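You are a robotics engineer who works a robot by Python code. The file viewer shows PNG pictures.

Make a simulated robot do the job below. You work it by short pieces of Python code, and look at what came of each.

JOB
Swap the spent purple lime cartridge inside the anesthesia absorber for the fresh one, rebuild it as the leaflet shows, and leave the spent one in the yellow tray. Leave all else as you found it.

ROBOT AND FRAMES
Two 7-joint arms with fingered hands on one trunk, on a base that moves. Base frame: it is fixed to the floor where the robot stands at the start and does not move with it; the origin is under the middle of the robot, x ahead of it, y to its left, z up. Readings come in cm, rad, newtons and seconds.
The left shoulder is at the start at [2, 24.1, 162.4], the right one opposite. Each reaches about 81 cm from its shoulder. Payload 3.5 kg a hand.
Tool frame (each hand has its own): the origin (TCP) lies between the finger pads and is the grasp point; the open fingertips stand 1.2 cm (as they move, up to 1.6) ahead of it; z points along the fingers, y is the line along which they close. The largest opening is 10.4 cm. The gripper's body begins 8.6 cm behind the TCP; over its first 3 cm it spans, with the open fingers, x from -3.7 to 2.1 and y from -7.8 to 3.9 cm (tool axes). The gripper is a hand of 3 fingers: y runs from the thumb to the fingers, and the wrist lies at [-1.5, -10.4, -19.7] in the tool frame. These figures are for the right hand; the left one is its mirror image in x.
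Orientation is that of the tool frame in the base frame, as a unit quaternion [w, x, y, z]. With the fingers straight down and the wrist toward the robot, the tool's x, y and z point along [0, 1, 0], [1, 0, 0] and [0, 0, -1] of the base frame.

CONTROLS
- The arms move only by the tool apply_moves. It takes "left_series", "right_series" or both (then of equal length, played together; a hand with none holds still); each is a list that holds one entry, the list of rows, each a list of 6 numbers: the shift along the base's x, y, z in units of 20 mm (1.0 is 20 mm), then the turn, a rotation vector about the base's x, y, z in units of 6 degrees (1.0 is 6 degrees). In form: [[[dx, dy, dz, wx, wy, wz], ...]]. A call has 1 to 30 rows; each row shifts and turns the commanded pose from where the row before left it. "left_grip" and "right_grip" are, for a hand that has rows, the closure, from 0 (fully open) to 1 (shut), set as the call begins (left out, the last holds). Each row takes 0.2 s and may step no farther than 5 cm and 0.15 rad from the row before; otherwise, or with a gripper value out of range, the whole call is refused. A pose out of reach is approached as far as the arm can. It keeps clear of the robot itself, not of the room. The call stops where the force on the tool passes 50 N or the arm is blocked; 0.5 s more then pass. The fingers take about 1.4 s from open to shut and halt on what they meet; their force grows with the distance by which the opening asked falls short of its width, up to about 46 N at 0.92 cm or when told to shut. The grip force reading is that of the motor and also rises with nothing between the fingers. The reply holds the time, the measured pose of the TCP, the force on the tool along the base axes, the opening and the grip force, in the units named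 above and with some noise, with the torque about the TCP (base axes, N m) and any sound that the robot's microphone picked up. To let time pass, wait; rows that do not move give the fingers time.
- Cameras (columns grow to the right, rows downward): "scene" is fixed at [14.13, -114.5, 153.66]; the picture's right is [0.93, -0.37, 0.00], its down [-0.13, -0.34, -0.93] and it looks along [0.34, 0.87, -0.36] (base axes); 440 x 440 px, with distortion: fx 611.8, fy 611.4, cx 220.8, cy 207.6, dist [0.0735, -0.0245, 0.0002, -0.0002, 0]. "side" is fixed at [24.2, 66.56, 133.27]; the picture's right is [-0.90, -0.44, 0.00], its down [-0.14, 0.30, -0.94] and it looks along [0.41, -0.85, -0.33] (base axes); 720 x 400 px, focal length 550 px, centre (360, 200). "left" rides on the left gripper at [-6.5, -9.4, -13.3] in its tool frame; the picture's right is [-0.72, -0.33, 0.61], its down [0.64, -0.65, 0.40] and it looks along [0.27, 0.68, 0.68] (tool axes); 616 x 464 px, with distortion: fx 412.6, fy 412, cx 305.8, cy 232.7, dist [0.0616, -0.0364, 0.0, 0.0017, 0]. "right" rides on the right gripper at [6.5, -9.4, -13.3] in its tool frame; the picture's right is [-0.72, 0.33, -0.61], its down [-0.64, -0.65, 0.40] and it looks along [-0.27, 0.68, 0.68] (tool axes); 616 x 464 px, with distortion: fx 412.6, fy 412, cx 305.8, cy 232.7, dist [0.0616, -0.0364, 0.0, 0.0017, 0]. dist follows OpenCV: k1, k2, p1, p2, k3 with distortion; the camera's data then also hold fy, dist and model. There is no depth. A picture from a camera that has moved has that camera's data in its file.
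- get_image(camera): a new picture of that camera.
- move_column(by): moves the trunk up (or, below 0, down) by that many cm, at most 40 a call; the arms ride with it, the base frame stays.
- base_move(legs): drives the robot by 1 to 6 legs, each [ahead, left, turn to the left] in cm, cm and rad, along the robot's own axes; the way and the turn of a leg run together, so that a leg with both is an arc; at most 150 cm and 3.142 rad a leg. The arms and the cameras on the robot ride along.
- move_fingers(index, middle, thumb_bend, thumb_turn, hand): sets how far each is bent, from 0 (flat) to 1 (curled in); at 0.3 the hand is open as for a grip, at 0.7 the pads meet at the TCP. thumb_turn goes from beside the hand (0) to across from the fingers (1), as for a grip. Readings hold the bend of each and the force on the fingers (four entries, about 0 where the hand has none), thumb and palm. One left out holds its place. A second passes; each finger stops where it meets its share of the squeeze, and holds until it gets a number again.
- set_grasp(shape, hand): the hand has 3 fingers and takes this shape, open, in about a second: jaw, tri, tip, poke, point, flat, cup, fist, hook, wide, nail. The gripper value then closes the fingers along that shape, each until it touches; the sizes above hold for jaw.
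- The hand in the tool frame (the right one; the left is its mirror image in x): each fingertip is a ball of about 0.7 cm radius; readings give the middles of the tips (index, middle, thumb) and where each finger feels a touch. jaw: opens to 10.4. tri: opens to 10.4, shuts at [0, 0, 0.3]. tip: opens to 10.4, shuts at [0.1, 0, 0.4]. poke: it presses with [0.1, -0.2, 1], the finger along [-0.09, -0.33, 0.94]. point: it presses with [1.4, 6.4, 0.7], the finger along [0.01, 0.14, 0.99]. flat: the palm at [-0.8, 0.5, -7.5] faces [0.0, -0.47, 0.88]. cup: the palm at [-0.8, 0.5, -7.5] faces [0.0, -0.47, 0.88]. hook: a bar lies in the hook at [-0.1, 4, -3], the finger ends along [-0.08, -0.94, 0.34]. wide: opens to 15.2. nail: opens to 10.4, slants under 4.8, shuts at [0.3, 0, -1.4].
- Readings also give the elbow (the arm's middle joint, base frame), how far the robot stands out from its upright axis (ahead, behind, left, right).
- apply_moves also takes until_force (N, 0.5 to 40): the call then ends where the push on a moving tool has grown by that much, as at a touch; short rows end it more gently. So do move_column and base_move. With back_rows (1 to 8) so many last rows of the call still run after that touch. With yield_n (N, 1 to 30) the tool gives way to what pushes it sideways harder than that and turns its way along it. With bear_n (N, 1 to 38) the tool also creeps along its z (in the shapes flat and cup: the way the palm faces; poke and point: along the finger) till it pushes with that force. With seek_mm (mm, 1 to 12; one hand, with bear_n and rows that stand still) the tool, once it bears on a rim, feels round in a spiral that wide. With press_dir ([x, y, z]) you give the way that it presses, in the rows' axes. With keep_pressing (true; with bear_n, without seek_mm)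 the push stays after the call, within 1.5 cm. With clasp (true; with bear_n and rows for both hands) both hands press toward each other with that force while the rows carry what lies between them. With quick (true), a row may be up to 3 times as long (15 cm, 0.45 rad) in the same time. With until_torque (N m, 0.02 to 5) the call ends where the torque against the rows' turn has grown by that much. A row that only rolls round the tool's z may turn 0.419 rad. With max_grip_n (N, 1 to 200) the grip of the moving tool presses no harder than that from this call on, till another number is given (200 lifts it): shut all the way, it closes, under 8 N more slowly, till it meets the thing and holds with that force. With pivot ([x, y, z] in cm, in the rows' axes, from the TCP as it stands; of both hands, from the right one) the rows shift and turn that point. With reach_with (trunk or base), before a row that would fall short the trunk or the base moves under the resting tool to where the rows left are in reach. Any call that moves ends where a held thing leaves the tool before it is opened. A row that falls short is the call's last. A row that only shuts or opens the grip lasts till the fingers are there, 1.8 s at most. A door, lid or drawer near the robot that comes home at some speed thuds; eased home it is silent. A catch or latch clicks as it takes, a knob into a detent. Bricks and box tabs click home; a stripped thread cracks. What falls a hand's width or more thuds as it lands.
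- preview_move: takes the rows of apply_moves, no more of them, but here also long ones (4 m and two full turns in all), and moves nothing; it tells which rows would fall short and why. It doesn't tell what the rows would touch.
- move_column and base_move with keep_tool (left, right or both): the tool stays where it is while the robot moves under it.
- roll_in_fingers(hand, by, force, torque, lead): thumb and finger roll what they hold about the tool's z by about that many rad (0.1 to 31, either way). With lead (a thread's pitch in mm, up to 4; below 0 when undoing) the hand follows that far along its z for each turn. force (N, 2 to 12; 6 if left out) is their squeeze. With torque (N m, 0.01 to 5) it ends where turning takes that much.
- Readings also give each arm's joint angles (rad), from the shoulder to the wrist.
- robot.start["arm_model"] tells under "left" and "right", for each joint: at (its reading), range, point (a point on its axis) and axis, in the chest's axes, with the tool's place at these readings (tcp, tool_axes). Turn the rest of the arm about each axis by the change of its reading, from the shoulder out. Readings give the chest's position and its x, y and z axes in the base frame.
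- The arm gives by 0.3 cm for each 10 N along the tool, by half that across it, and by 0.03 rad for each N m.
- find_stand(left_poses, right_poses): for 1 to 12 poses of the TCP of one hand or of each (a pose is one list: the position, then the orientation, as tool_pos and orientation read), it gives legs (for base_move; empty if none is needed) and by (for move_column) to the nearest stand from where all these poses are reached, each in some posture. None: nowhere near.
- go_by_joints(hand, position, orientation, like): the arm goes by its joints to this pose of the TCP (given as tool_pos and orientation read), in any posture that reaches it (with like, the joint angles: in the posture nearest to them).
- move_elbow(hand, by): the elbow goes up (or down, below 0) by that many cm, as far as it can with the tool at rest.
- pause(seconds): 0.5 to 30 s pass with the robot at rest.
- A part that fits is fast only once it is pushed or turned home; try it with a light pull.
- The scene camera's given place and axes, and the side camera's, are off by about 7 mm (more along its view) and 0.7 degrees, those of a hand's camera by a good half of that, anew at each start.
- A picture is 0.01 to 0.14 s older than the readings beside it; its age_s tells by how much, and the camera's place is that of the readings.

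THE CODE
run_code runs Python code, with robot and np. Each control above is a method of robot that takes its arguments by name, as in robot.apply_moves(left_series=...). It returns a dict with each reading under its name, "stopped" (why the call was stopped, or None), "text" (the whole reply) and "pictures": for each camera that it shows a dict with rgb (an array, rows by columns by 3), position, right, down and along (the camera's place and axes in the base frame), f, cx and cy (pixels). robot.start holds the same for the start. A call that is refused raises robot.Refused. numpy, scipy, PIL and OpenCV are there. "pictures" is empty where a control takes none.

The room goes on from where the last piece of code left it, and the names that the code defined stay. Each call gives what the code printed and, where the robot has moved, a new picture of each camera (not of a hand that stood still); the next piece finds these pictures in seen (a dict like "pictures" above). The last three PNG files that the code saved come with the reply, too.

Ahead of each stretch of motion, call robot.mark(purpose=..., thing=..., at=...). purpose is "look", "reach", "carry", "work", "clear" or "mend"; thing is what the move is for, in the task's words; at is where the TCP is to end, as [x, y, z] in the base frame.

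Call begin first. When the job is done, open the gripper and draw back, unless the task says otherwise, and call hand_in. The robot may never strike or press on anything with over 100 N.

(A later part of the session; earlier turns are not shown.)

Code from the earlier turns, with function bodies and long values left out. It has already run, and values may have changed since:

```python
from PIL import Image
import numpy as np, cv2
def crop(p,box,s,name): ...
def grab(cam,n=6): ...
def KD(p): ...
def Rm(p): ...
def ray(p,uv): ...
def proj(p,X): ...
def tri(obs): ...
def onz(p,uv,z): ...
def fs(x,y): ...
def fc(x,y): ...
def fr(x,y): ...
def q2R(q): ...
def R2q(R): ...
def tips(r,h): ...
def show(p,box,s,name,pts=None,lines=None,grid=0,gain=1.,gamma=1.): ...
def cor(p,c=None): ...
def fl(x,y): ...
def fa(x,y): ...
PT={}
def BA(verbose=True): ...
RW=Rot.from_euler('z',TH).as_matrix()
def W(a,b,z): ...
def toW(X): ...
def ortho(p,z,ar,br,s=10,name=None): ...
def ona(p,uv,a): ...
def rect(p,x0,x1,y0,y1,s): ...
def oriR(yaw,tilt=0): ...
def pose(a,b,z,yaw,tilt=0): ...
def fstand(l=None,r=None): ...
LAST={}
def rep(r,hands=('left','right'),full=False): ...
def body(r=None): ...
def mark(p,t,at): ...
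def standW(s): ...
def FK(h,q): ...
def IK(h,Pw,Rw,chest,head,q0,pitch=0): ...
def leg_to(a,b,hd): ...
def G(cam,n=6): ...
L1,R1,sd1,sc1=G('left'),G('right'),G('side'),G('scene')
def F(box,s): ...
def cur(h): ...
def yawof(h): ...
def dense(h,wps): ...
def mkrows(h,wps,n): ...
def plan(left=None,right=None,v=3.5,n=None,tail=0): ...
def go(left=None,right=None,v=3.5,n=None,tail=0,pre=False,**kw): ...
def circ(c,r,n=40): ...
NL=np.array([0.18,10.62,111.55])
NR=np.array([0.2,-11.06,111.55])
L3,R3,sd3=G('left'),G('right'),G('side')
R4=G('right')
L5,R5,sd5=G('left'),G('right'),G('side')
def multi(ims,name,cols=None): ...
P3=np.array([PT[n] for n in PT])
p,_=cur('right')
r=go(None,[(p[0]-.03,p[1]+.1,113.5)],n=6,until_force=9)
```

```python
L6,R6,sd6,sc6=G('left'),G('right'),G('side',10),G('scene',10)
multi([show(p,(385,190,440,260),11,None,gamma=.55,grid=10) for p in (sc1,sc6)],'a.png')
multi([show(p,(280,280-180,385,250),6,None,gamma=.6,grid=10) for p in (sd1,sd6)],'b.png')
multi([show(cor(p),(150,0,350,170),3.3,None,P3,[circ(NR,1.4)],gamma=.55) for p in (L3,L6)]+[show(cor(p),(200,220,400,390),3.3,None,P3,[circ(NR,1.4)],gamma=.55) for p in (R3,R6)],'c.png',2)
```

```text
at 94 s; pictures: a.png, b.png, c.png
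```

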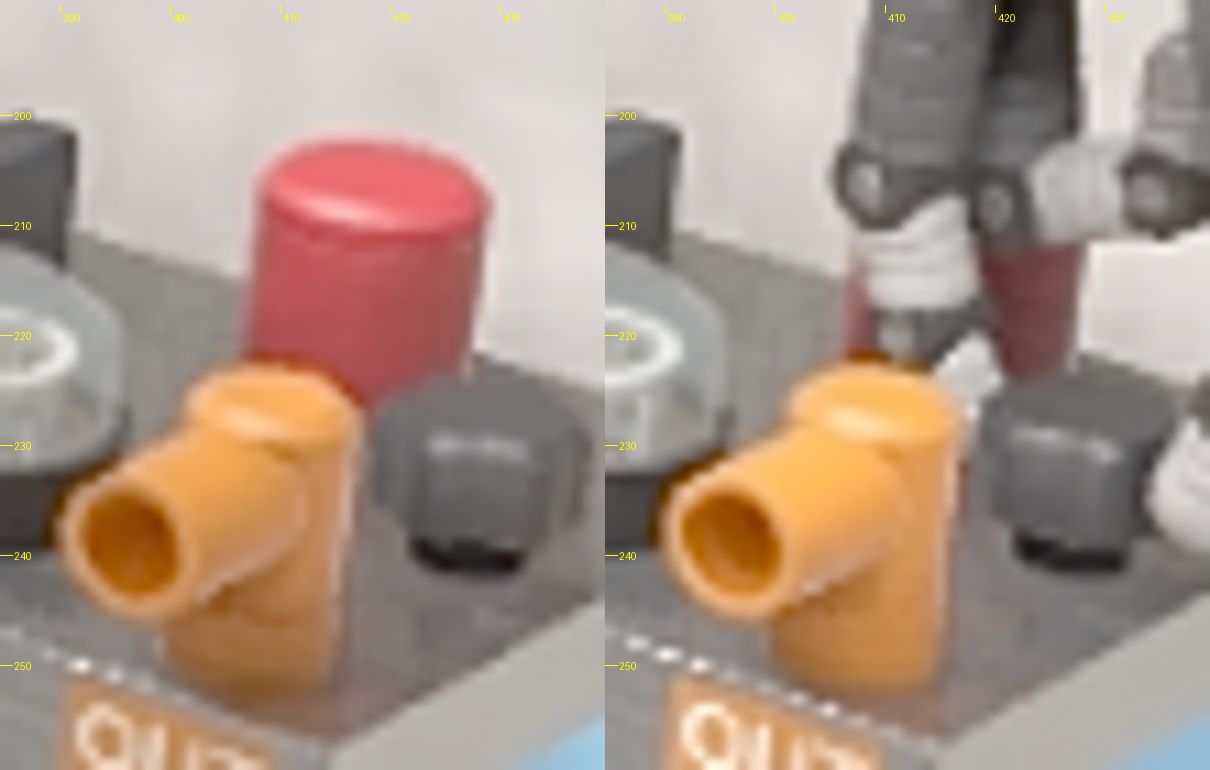

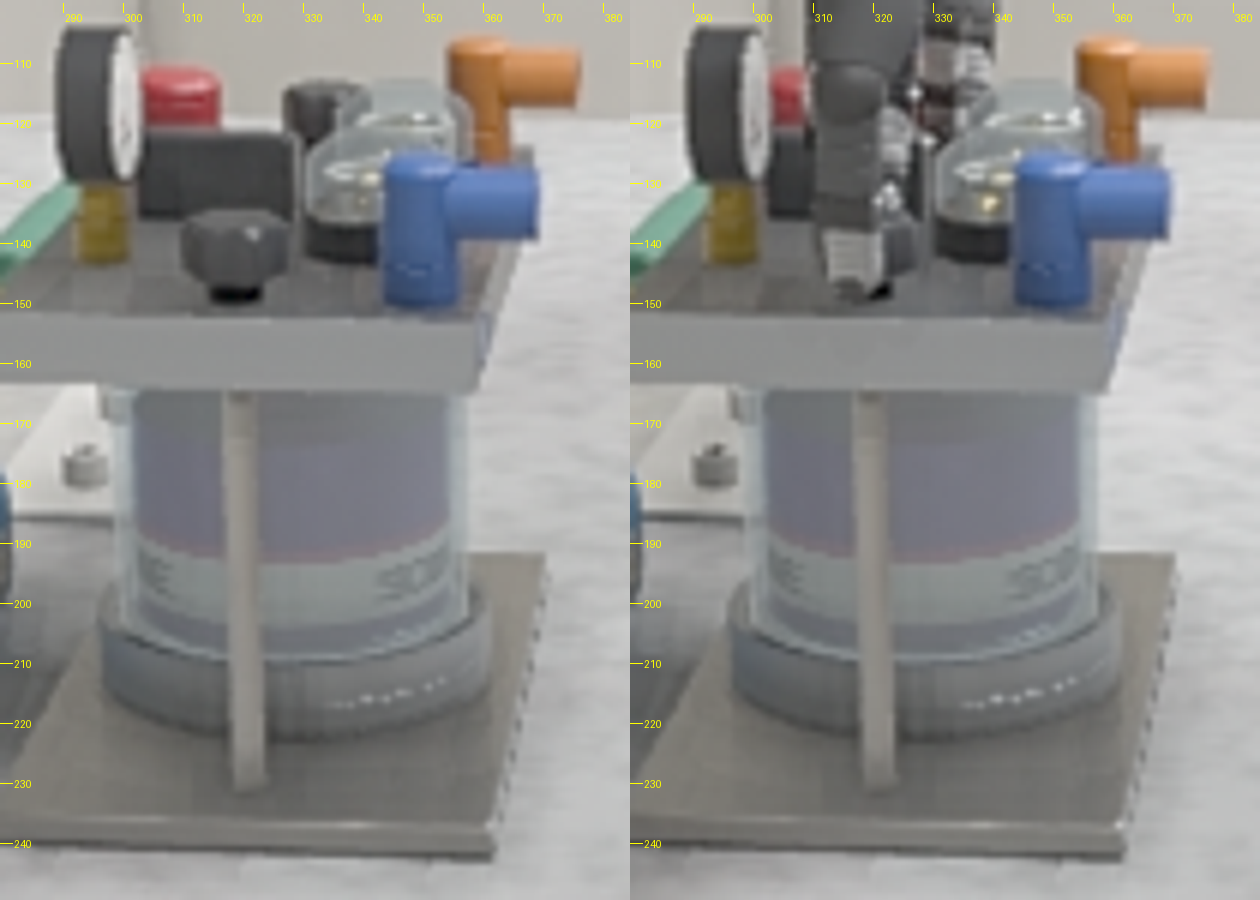

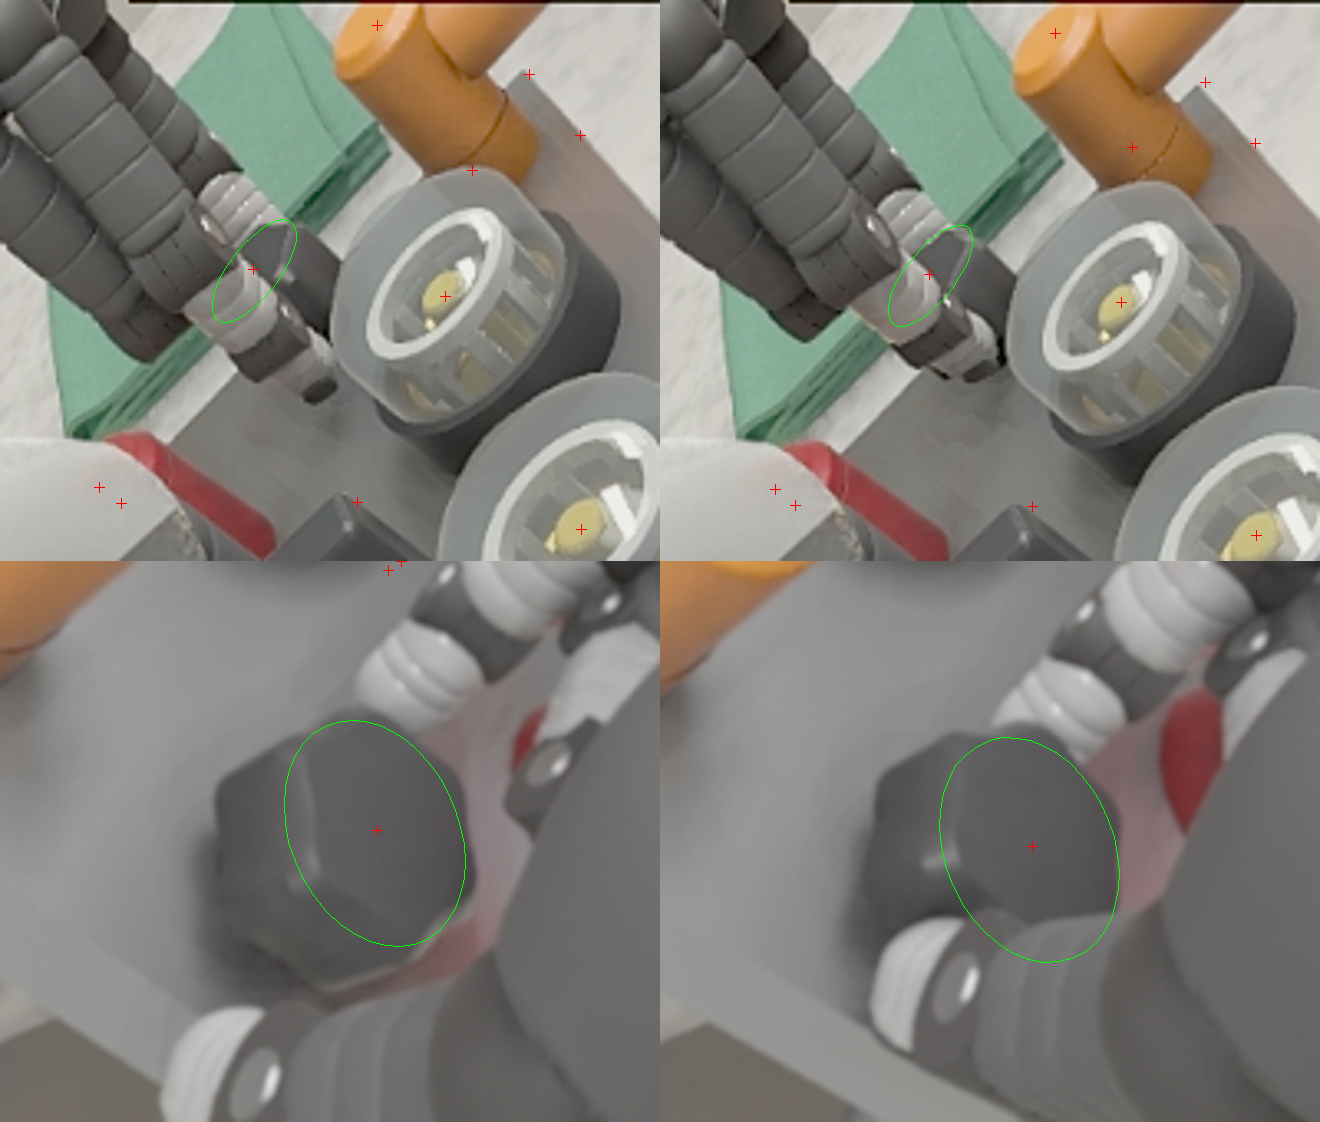

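```python
mark('work','unscrew the left black nut',W(NL[0],NL[1],111.5))
r=robot.roll_in_fingers(hand='left',by=-6.28,force=8,lead=-1.5); rep(r); print(r['left_fingertips'])
L7,sd7=G('left'),G('side',10)
multi([show(p,(295,115,365,165),9,None,gamma=.55,grid=10) for p in (sd1,sd3,sd6,sd7)],'a.png',2)
```

```text
t 128.0 stopped: None
  left W [  0.22  10.67 111.45] yaw -87.8 z [-0.01 -0.01 -1.  ] F [-0.38 -0.71 -1.2 ] M [0.   0.   0.01] gap 3.78 grip 0.1 ff [0.0, 0.0, 0.0, 0.0, 0.0, 0.0] q [0.873, 0.463, -0.752, 1.456, 1.374, -1.44, -0.867] elb [-21.73  35.37 125.02]
  right W [  0.1  -11.05 111.2 ] yaw 84.7 z [-0.   -0.01 -1.  ] F [1.02 1.53 0.4 ] M [ 0.02  0.03 -0.02] gap 2.55 grip 14.3 ff [14.6, 0.1, 0.1, 0.0, 13.2, 0.1] q [1.11, 0.6, -1.187, 1.482, 1.604, -1.145, -0.77] elb [-20.74 -39.19 130.44]
  KEYS {'left_mean force': [-0.18, -0.27, -0.16], 'right_mean force': [-0.25, 1.64, -0.07], 'right_touch': [[0.09, 1.62, 0.35], None, [0.1, -1.39, 0.31]], 'fingers rolled': -6.283, 'strokes': 4}
[[0.05, 2.57, 0.32], [0.96, -0.43, -4.66], [0.01, -2.61, 0.35]]
at 128 s; pictures: scene, side, a.png
```

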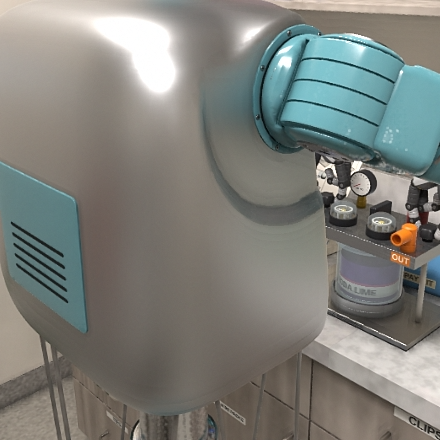

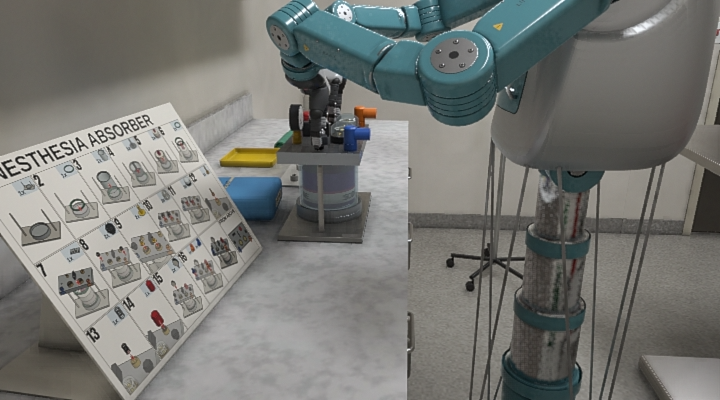

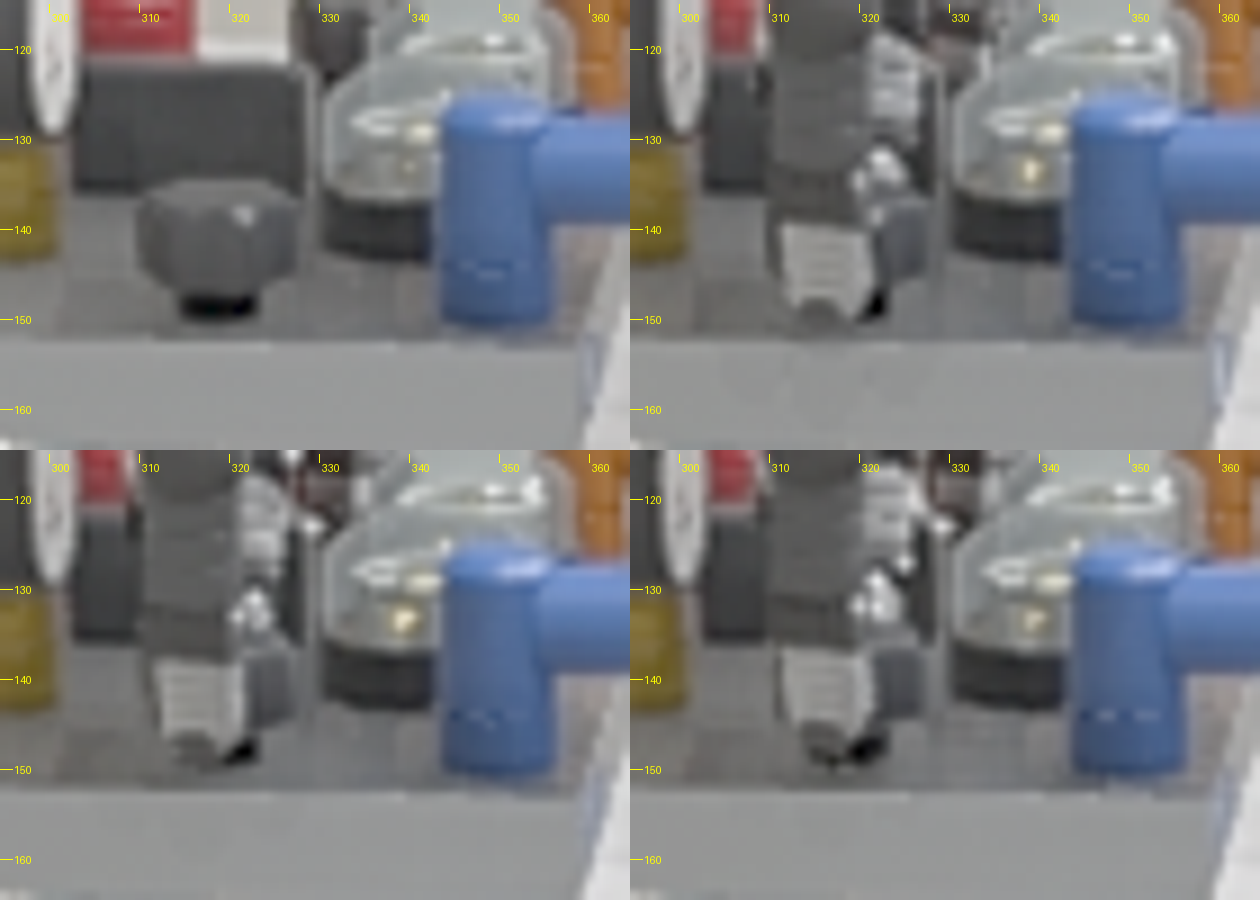

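```python
sc7,R7=G('scene',10),G('right')
multi([show(p,(275,90,345,160),9,None,gamma=.55,grid=10) for p in (sd6,sd7)]+[show(p,(325,155,395,225),9,None,gamma=.55,grid=10) for p in (sc6,sc7)],'a.png',2)
multi([show(cor(p),(330,0,560,180),2.9,None,P3,gamma=.55) for p in (R6,R7)]+[show(cor(p),(220,220,450,400),2.9,None,P3,[circ(NL,1.4)],gamma=.55) for p in (L6,L7)],'b.png',2)
```

```text
at 128 s; pictures: a.png, b.png
```

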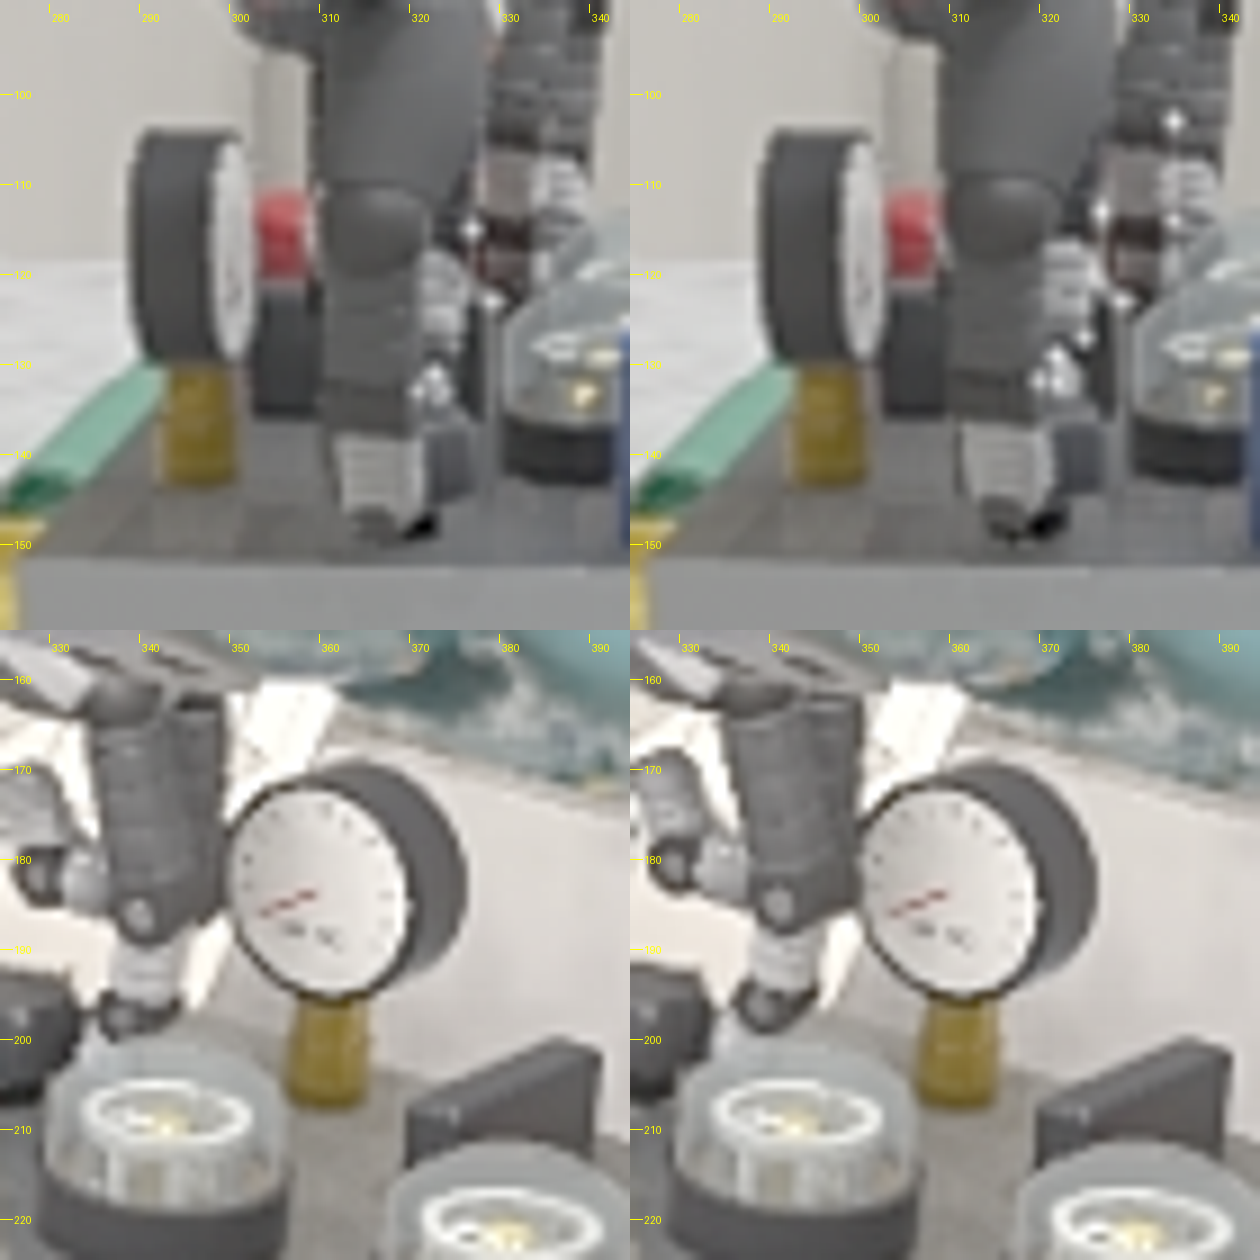

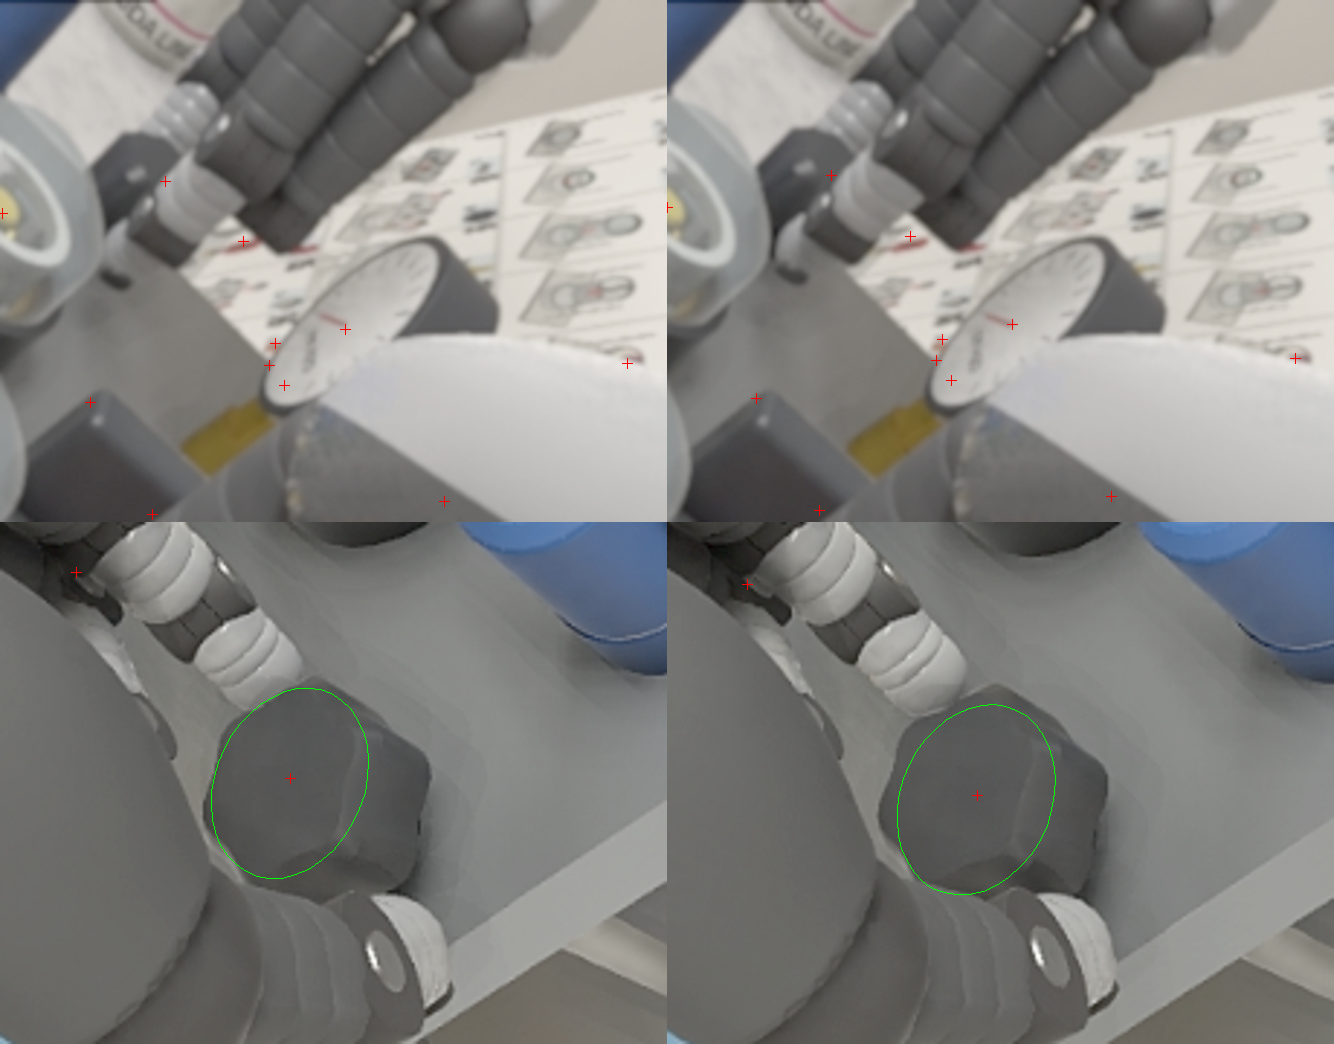

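```python
r=robot.roll_in_fingers(hand='left',by=-18.84,force=8,lead=-1.2); rep(r); print(r['left_fingertips'])
L8,sd8=G('left'),G('side',10)
multi([show(p,(295,115,365,165),9,None,gamma=.55,grid=10) for p in (sd7,sd8)]+[show(cor(p),(220,220,450,400),2.7,None,P3,[circ(NL,1.4)],gamma=.55) for p in (L7,L8)],'a.png',2)
```

```text
t 191.9 stopped: None
  left W [ -0.11  10.73 111.98] yaw 12.6 z [-0.01 -0.03 -1.  ] F [-0.17  0.39 -0.5 ] M [ 0.01 -0.   -0.01] gap 3.65 grip 0.0 ff [0.1, 0.0, 0.0, 0.1, 0.1, 0.0] q [0.667, 0.316, -0.791, 1.93, 0.164, -1.794, 1.031] elb [-25.45  31.18 119.55]
  right W [  0.11 -11.04 111.19] yaw 84.7 z [-0.   -0.01 -1.  ] F [0.61 1.58 0.3 ] M [ 0.01 -0.03  0.01] gap 2.69 grip 14.9 ff [15.4, 0.0, 0.1, 0.0, 12.8, 0.0] q [1.11, 0.6, -1.187, 1.482, 1.604, -1.143, -0.77] elb [-20.74 -39.19 130.44]
  KEYS {'left_mean force': [0.25, 0.01, 0.08], 'right_mean force': [-0.68, 2.53, -0.01], 'right_touch': [[0.11, 1.61, 0.47], None, [0.16, -1.44, 0.26]], 'fingers rolled': -14.312, 'strokes': 6}
[[-0.01, 2.5, 0.41], [0.94, -0.38, -4.78], [0.01, -2.61, 0.35]]
at 192 s; pictures: scene, left, side, a.png
```

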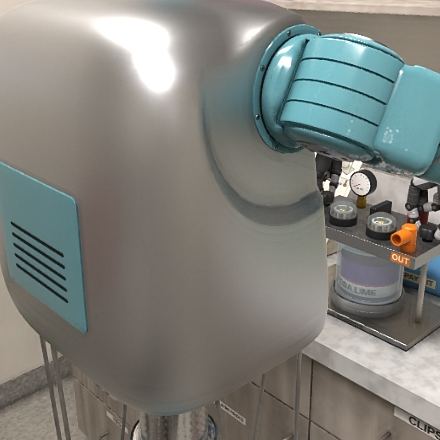

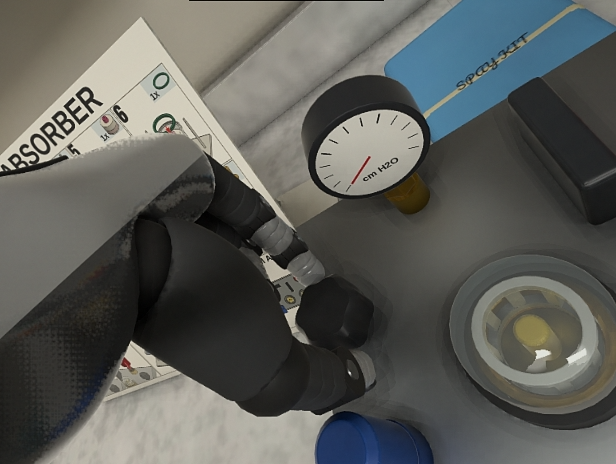

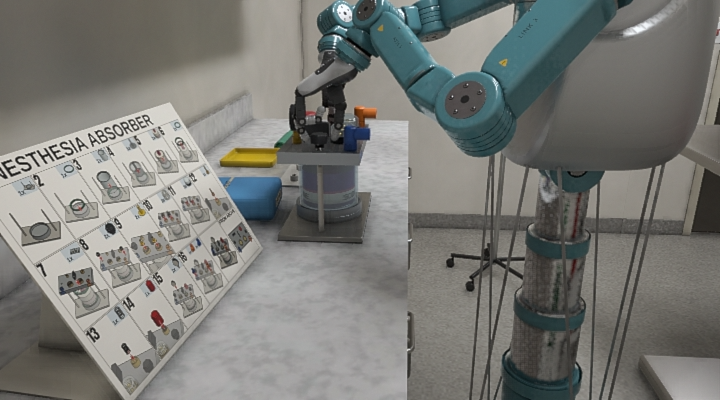

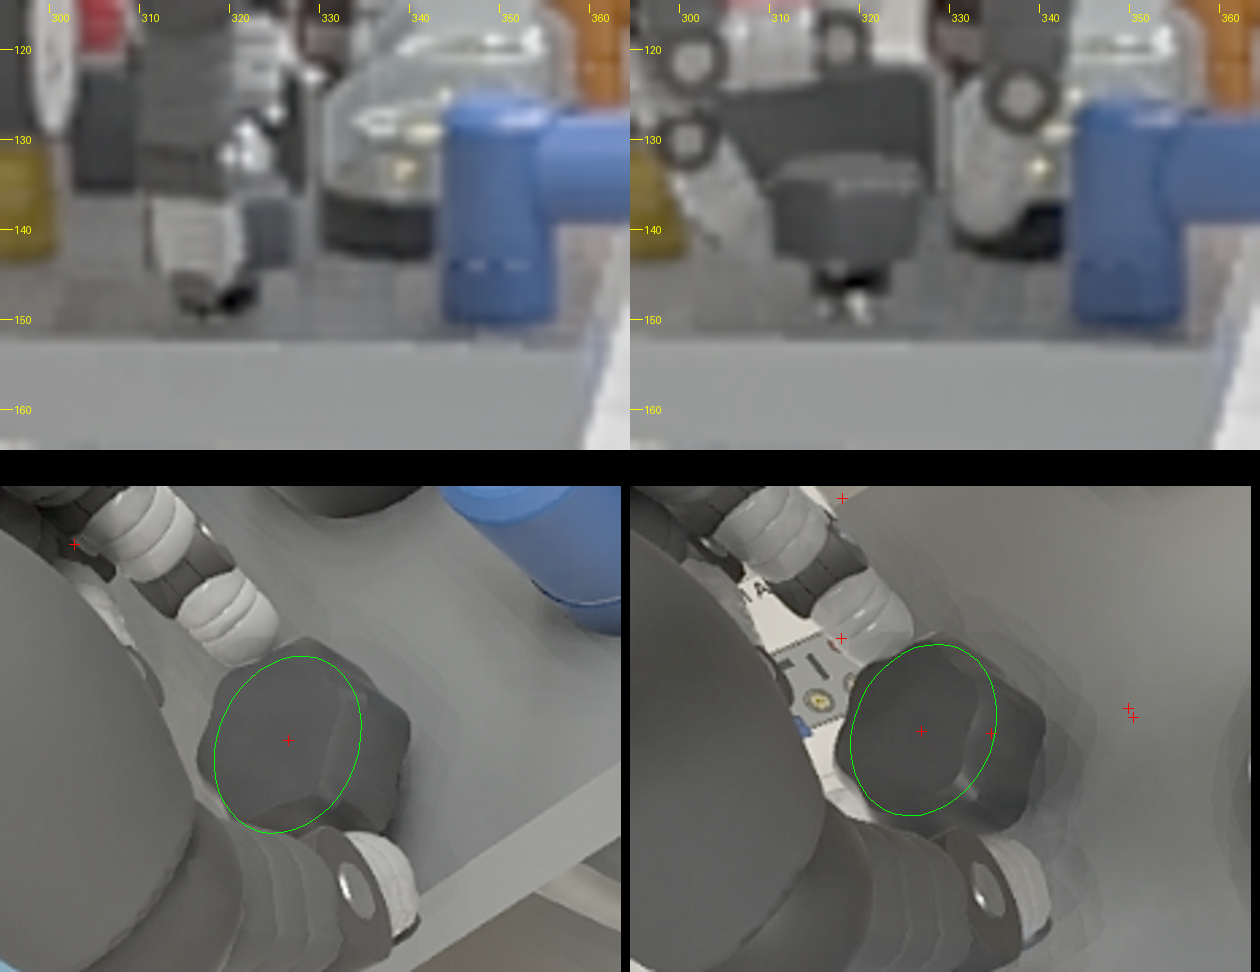

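```python
import time; t0=time.time()
go([(0.1,10.62,111.65,12.6)],None,n=1)
r=robot.roll_in_fingers(hand='left',by=-18.84,force=8,lead=-1.2); rep(r); print(r['left_fingertips'],time.time()-t0)
L9,sd9=G('left'),G('side',10)
multi([show(p,(295,115,365,165),9,None,gamma=.55,grid=10) for p in (sd8,sd9)],'a.png',2)
```

```text
t 192.6 stopped: None
  left W [  0.17  10.63 111.63] yaw 12.6 z [-0.  0. -1.] F [-0.06  0.13 -0.9 ] M [-0.01  0.03 -0.02] gap 3.65 grip 0.1 ff [0.0, 0.0, 0.1, 0.1, 0.0, 0.0] q [0.679, 0.305, -0.815, 1.909, 0.14, -1.799, 1.028] elb [-24.78  30.83 119.8 ]
  KEYS {'right_touch': [[0.1, 1.57, 0.36], None, [0.03, -1.52, 0.31]], "left joints allow a turn about the tool's z of": [3.84, -0.349]}
t 210.8 stopped: it has come off its thread and is still held
  left W [  0.07  10.52 112.25] yaw 12.6 z [ 0.  0. -1.] F [ 0.07  0.19 -1.1 ] M [ 0.02  0.02 -0.02] gap 2.56 grip 8.0 ff [8.6, 0.0, 0.0, 0.0, 8.6, 0.0] q [0.656, 0.276, -0.773, 1.92, 0.105, -1.824, 0.984] elb [-25.13  30.02 119.36]
  right W [  0.12 -11.03 111.19] yaw 84.7 z [-0.   -0.01 -1.  ] F [ 0.92  2.11 -0.2 ] M [ 0.02 -0.01  0.  ] gap 2.69 grip 14.8 ff [15.4, 0.1, 0.1, 0.1, 12.8, 0.0] q [1.11, 0.6, -1.187, 1.48, 1.604, -1.143, -0.771] elb [-20.74 -39.19 130.44]
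  KEYS {'left_touch': [[-0.03, 1.54, 0.42], None, [0.0, -1.47, 0.3]], 'right_touch': [[0.14, 1.55, 0.46], None, [0.09, -1.5, 0.33]], 'fingers rolled': -3.142, 'strokes': 2}
[[-0.02, 2.05, 0.42], [0.92, -0.26, -5.88], [-0.01, -2.17, 0.35]] 72.02420401573181
at 211 s; pictures: scene, left, side, a.png
```

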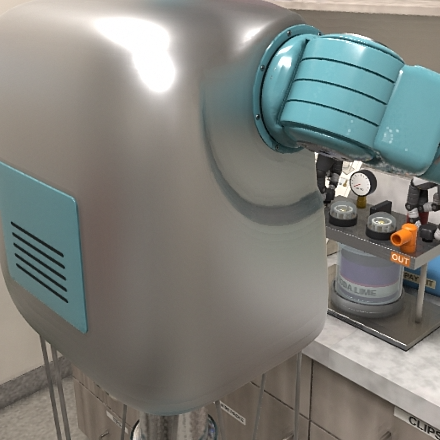

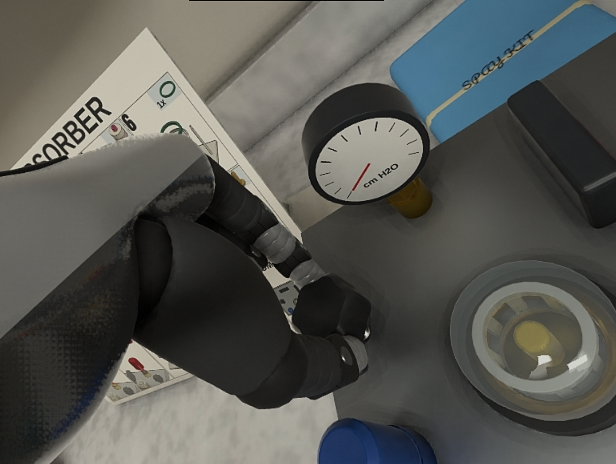

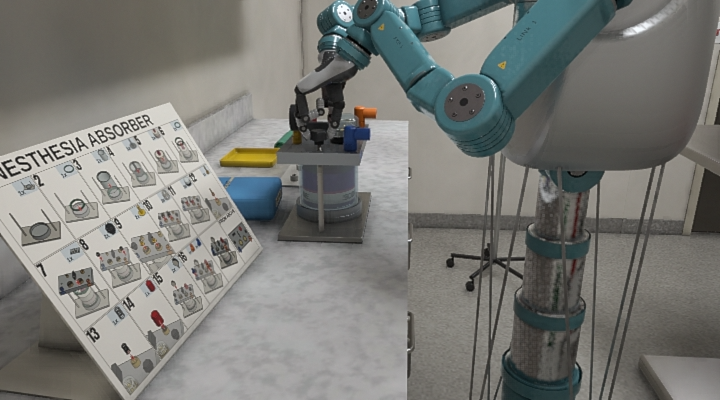

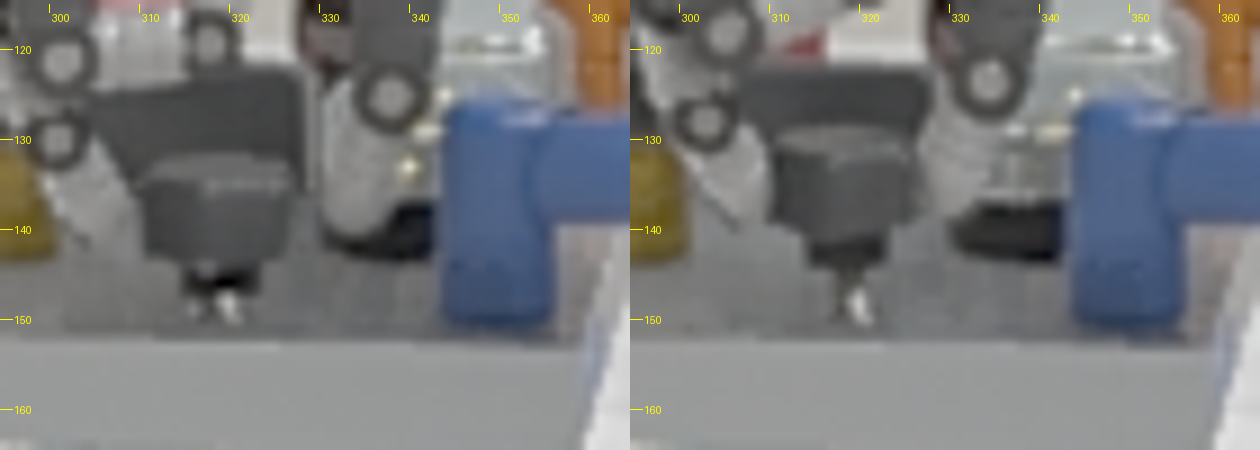

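```python
p,_=cur('left')
mark('carry','the left black nut to the counter',W(0,20.5,94.3))
r=go([(p[0],p[1],114.2,12.6)],None,n=4,until_force=6,max_grip_n=12)
if not r['stopped']:
    r=go([(p[0],p[1]+2.5,116.3,10),(-0.5,19.5,114,-20),(0,20.5,105,-45),(0,20.5,95.6,-45)],None,v=3)
    print(r['left_fingertips'])
```

```text
t 212.3 stopped: None
  left W [  0.21  10.66 114.18] yaw 12.6 z [ 0.  0. -1.] F [-0.36  1.   -0.6 ] M [ 0.    0.   -0.03] gap 2.36 grip 12.0 ff [12.4, 0.0, 0.0, 0.1, 12.3, 0.0] q [0.691, 0.264, -0.754, 1.939, 0.122, -1.876, 0.967] elb [-24.33  29.76 120.  ]
  KEYS {'left_touch': [[-0.15, 1.47, 0.41], None, [-0.1, -1.62, 0.31]], 'right_touch': [[0.04, 1.64, 0.44], None, [0.12, -1.47, 0.32]], "left joints allow a turn about the tool's z of": [3.84, -0.175]}
t 216.0 stopped: None
  left W [-0.09 20.38 95.54] yaw -44.9 z [-0. -0. -1.] F [-0.22 -0.02  0.  ] M [-0.03  0.01 -0.03] gap 2.42 grip 12.0 ff [12.5, 0.0, 0.0, 0.0, 12.6, 0.1] q [0.414, 0.592, -0.606, 1.484, 0.956, -0.927, -0.431] elb [-32.41  39.14 118.65]
  KEYS {'left_touch': [[-0.13, 1.48, 0.31], None, [-0.26, -1.57, 0.3]], 'right_touch': [[0.11, 1.62, 0.44], None, [0.07, -1.49, 0.31]], "left joints allow a turn about the tool's z of": [1.396, -3.142]}
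[[-0.14, 1.88, 0.37], [0.92, -0.26, -5.88], [-0.23, -2.2, 0.31]]
at 216 s; pictures: scene, left, side
```

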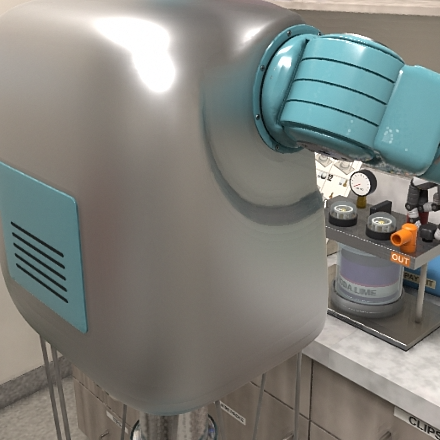

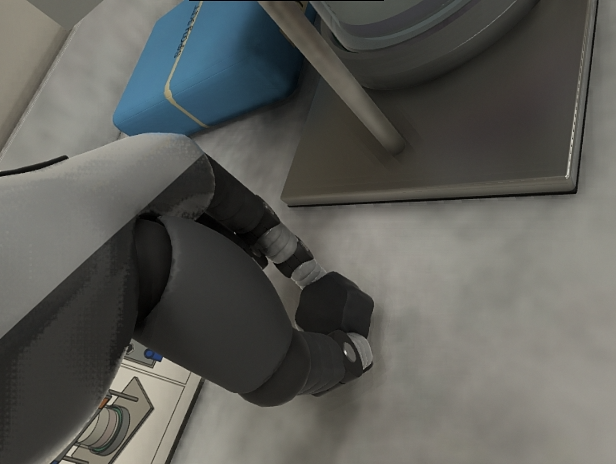

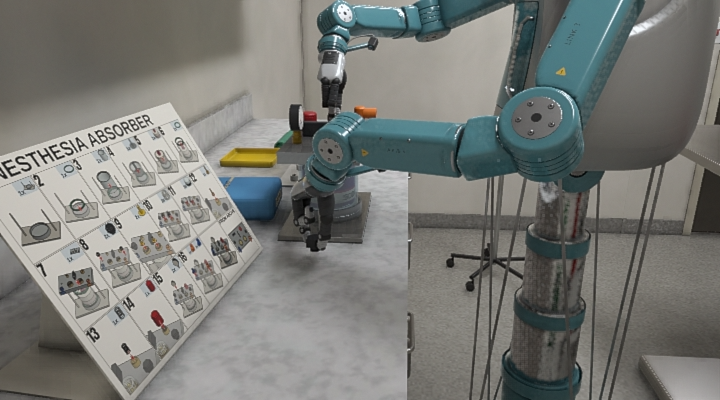

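```python
def lin(h,d,n,tail=0,**kw):
    row=[float(x) for x in RW@np.array(d,float)/n/2]+[0.,0.,0.]
    return rep(robot.apply_moves(**{h+'_series':[[row]*n+[[0.]*6]*tail]},**kw),[h])
r=lin('left',(0,0,-2.0),10,until_force=2.5); print(r['left_fingertips'])
L10,sd10=G('left'),G('side')
multi([show(sd10,(285,205,355,265),9,None,gamma=.6,grid=10),show(L10,(220,220,450,400),2.7,None,gamma=.55)],'a.png')
```

```text
t 218.7 stopped: stopped in row 10 (left hand): the force on the tool changed by as much as was asked; the commanded pose now lies on the row's line, as far along as the tool got
  left W [-0.07 20.53 93.91] yaw -44.9 z [-0. -0. -1.] F [-1.48 -0.5   0.  ] M [-0.02 -0.   -0.03] gap 2.49 grip 12.1 ff [12.8, 0.0, 0.1, 0.1, 12.7, 0.0] q [0.408, 0.571, -0.614, 1.429, 0.962, -0.888, -0.469] elb [-32.26  38.56 118.44]
  KEYS {'left_touch': [[-0.16, 1.48, 0.39], None, [-0.17, -1.59, 0.4]], 'right_touch': [[0.13, 1.65, 0.44], None, [0.09, -1.46, 0.35]], "left joints allow a turn about the tool's z of": [1.222, -2.094], 'stopped in row 10 (left hand)': "the force on the tool changed by as much as was asked; the commanded pose now lies on the row's line, as far along as the tool got"}
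[[-0.14, 1.88, 0.37], [0.92, -0.26, -5.88], [-0.1, -2.15, 0.25]]
at 219 s; pictures: scene, left, side, a.png
```

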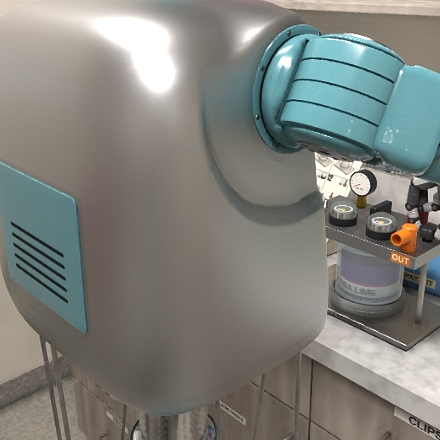

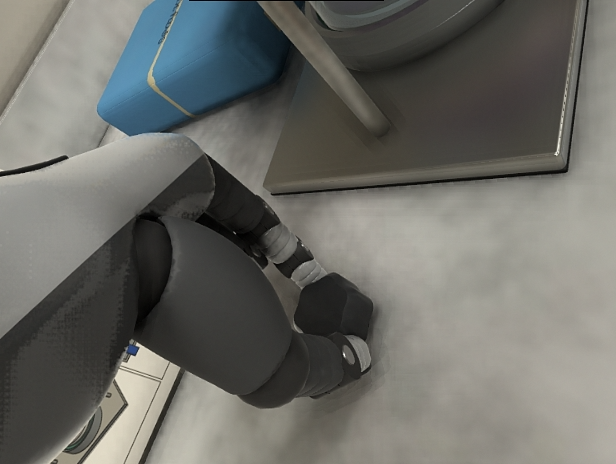

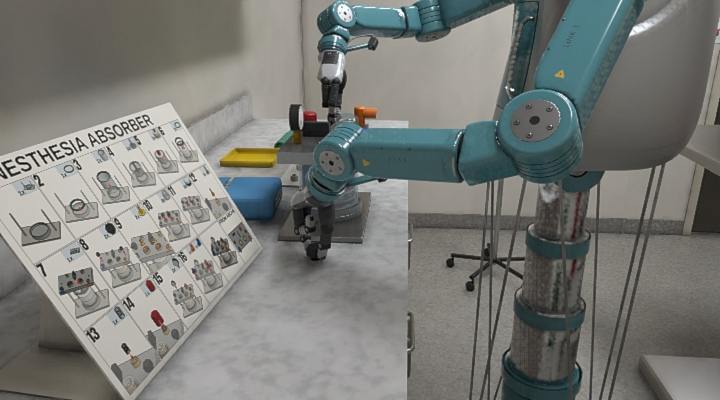

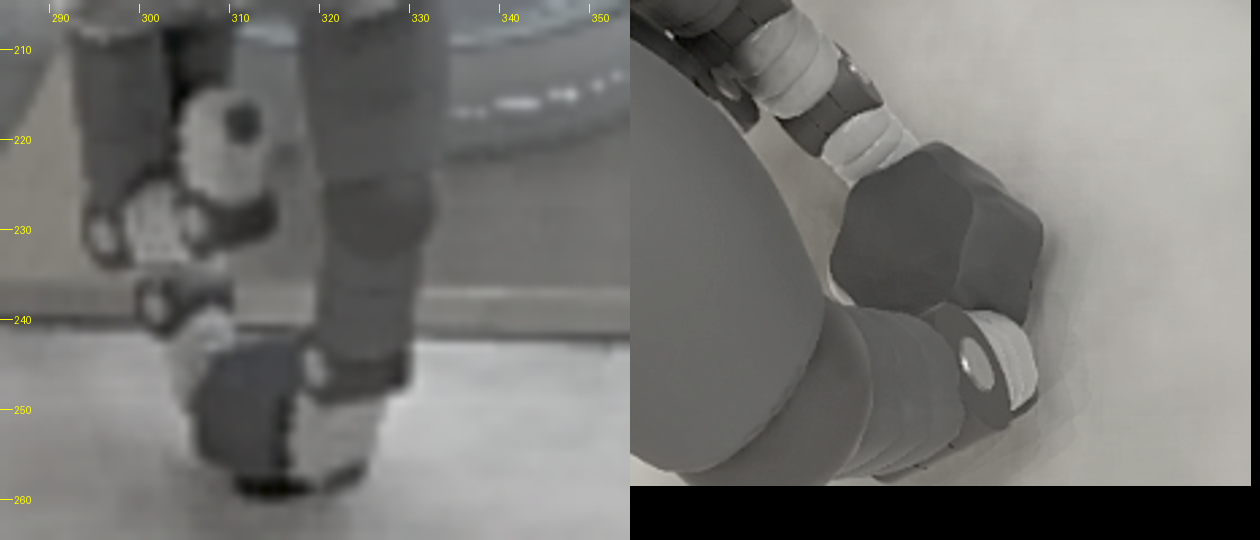

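```python
NUTL_PUT=dict(LAST)
p,_=cur('left')
mark('clear','the left black nut',W(-1,22,114))
r=lin('left',(0,0,0),2,left_grip=.56)
r=go([(p[0],p[1],99,-45),(-1,22,114,-75)],None,v=3.5)
mark('work','unscrew the right black nut',W(NR[0],NR[1],111.5))
r=robot.roll_in_fingers(hand='right',by=-12.56,force=8,lead=-1.2); rep(r); print(r['right_fingertips'])
sc11=G('scene',10)
multi([show(p,(385,190,440,260),11,None,gamma=.55,grid=10) for p in (sc6,sc11)],'a.png')
```

```text
t 220.3 stopped: None
  left W [-0.06 20.54 93.86] yaw -44.9 z [-0. -0. -1.] F [0.44 0.58 0.  ] M [0. 0. 0.] gap 4.51 grip 0.1 ff [0.0, 0.1, 0.1, 0.0, 0.0, 0.1] q [0.407, 0.571, -0.614, 1.429, 0.962, -0.888, -0.469] elb [-32.26  38.56 118.44]
  KEYS {'left_mean force': [0.11, -0.16, 0.54], 'right_mean force': [-0.38, 2.6, 0.02], 'right_touch': [[0.06, 1.66, 0.38], None, [0.1, -1.41, 0.31]], "left joints allow a turn about the tool's z of": [1.222, -2.094]}
t 222.3 stopped: None
  left W [ -1.07  21.94 114.16] yaw -75.0 z [ 0.  0. -1.] F [-0.38 -0.71 -0.3 ] M [-0.02 -0.02 -0.02] gap 4.55 grip 0.0 ff [0.2, 0.1, 0.0, 0.1, 0.0, 0.0] q [0.745, 0.744, -0.559, 1.651, 1.431, -1.45, -0.766] elb [-27.    42.96 126.14]
  KEYS {'right_touch': [[0.14, 1.5, 0.35], None, [0.12, -1.49, 0.31]], "left joints allow a turn about the tool's z of": [2.443, -1.92]}
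t 289.9 stopped: None
  left W [ -1.06  21.88 114.15] yaw -74.9 z [ 0.  0. -1.] F [-0.03 -0.63  0.9 ] M [-0.   -0.01 -0.01] gap 4.55 grip 0.1 ff [0.1, 0.0, 0.0, 0.0, 0.0, 0.0] q [0.742, 0.744, -0.559, 1.648, 1.429, -1.447, -0.766] elb [-27.08  42.75 125.92]
  right W [ -0.05 -11.19 111.35] yaw -150.7 z [-0. -0. -1.] F [1.2  1.15 0.  ] M [ 0.01 -0.01  0.01] gap 3.75 grip 0.0 ff [0.0, 0.1, 0.0, 0.1, 0.1, 0.0] q [1.436, -0.112, -1.768, 0.515, 1.73, -1.995, -3.016] elb [-15.37 -18.08 136.87]
  KEYS {'left_mean force': [-0.03, 0.2, 0.08], 'right_mean force': [0.78, 0.28, -0.03], 'fingers rolled': -1.798, 'strokes': 3}
[[0.05, 2.49, 0.4], [-0.92, -0.38, -4.77], [0.03, -2.71, 0.33]]
at 290 s; pictures: scene, right, left, side, a.png
```

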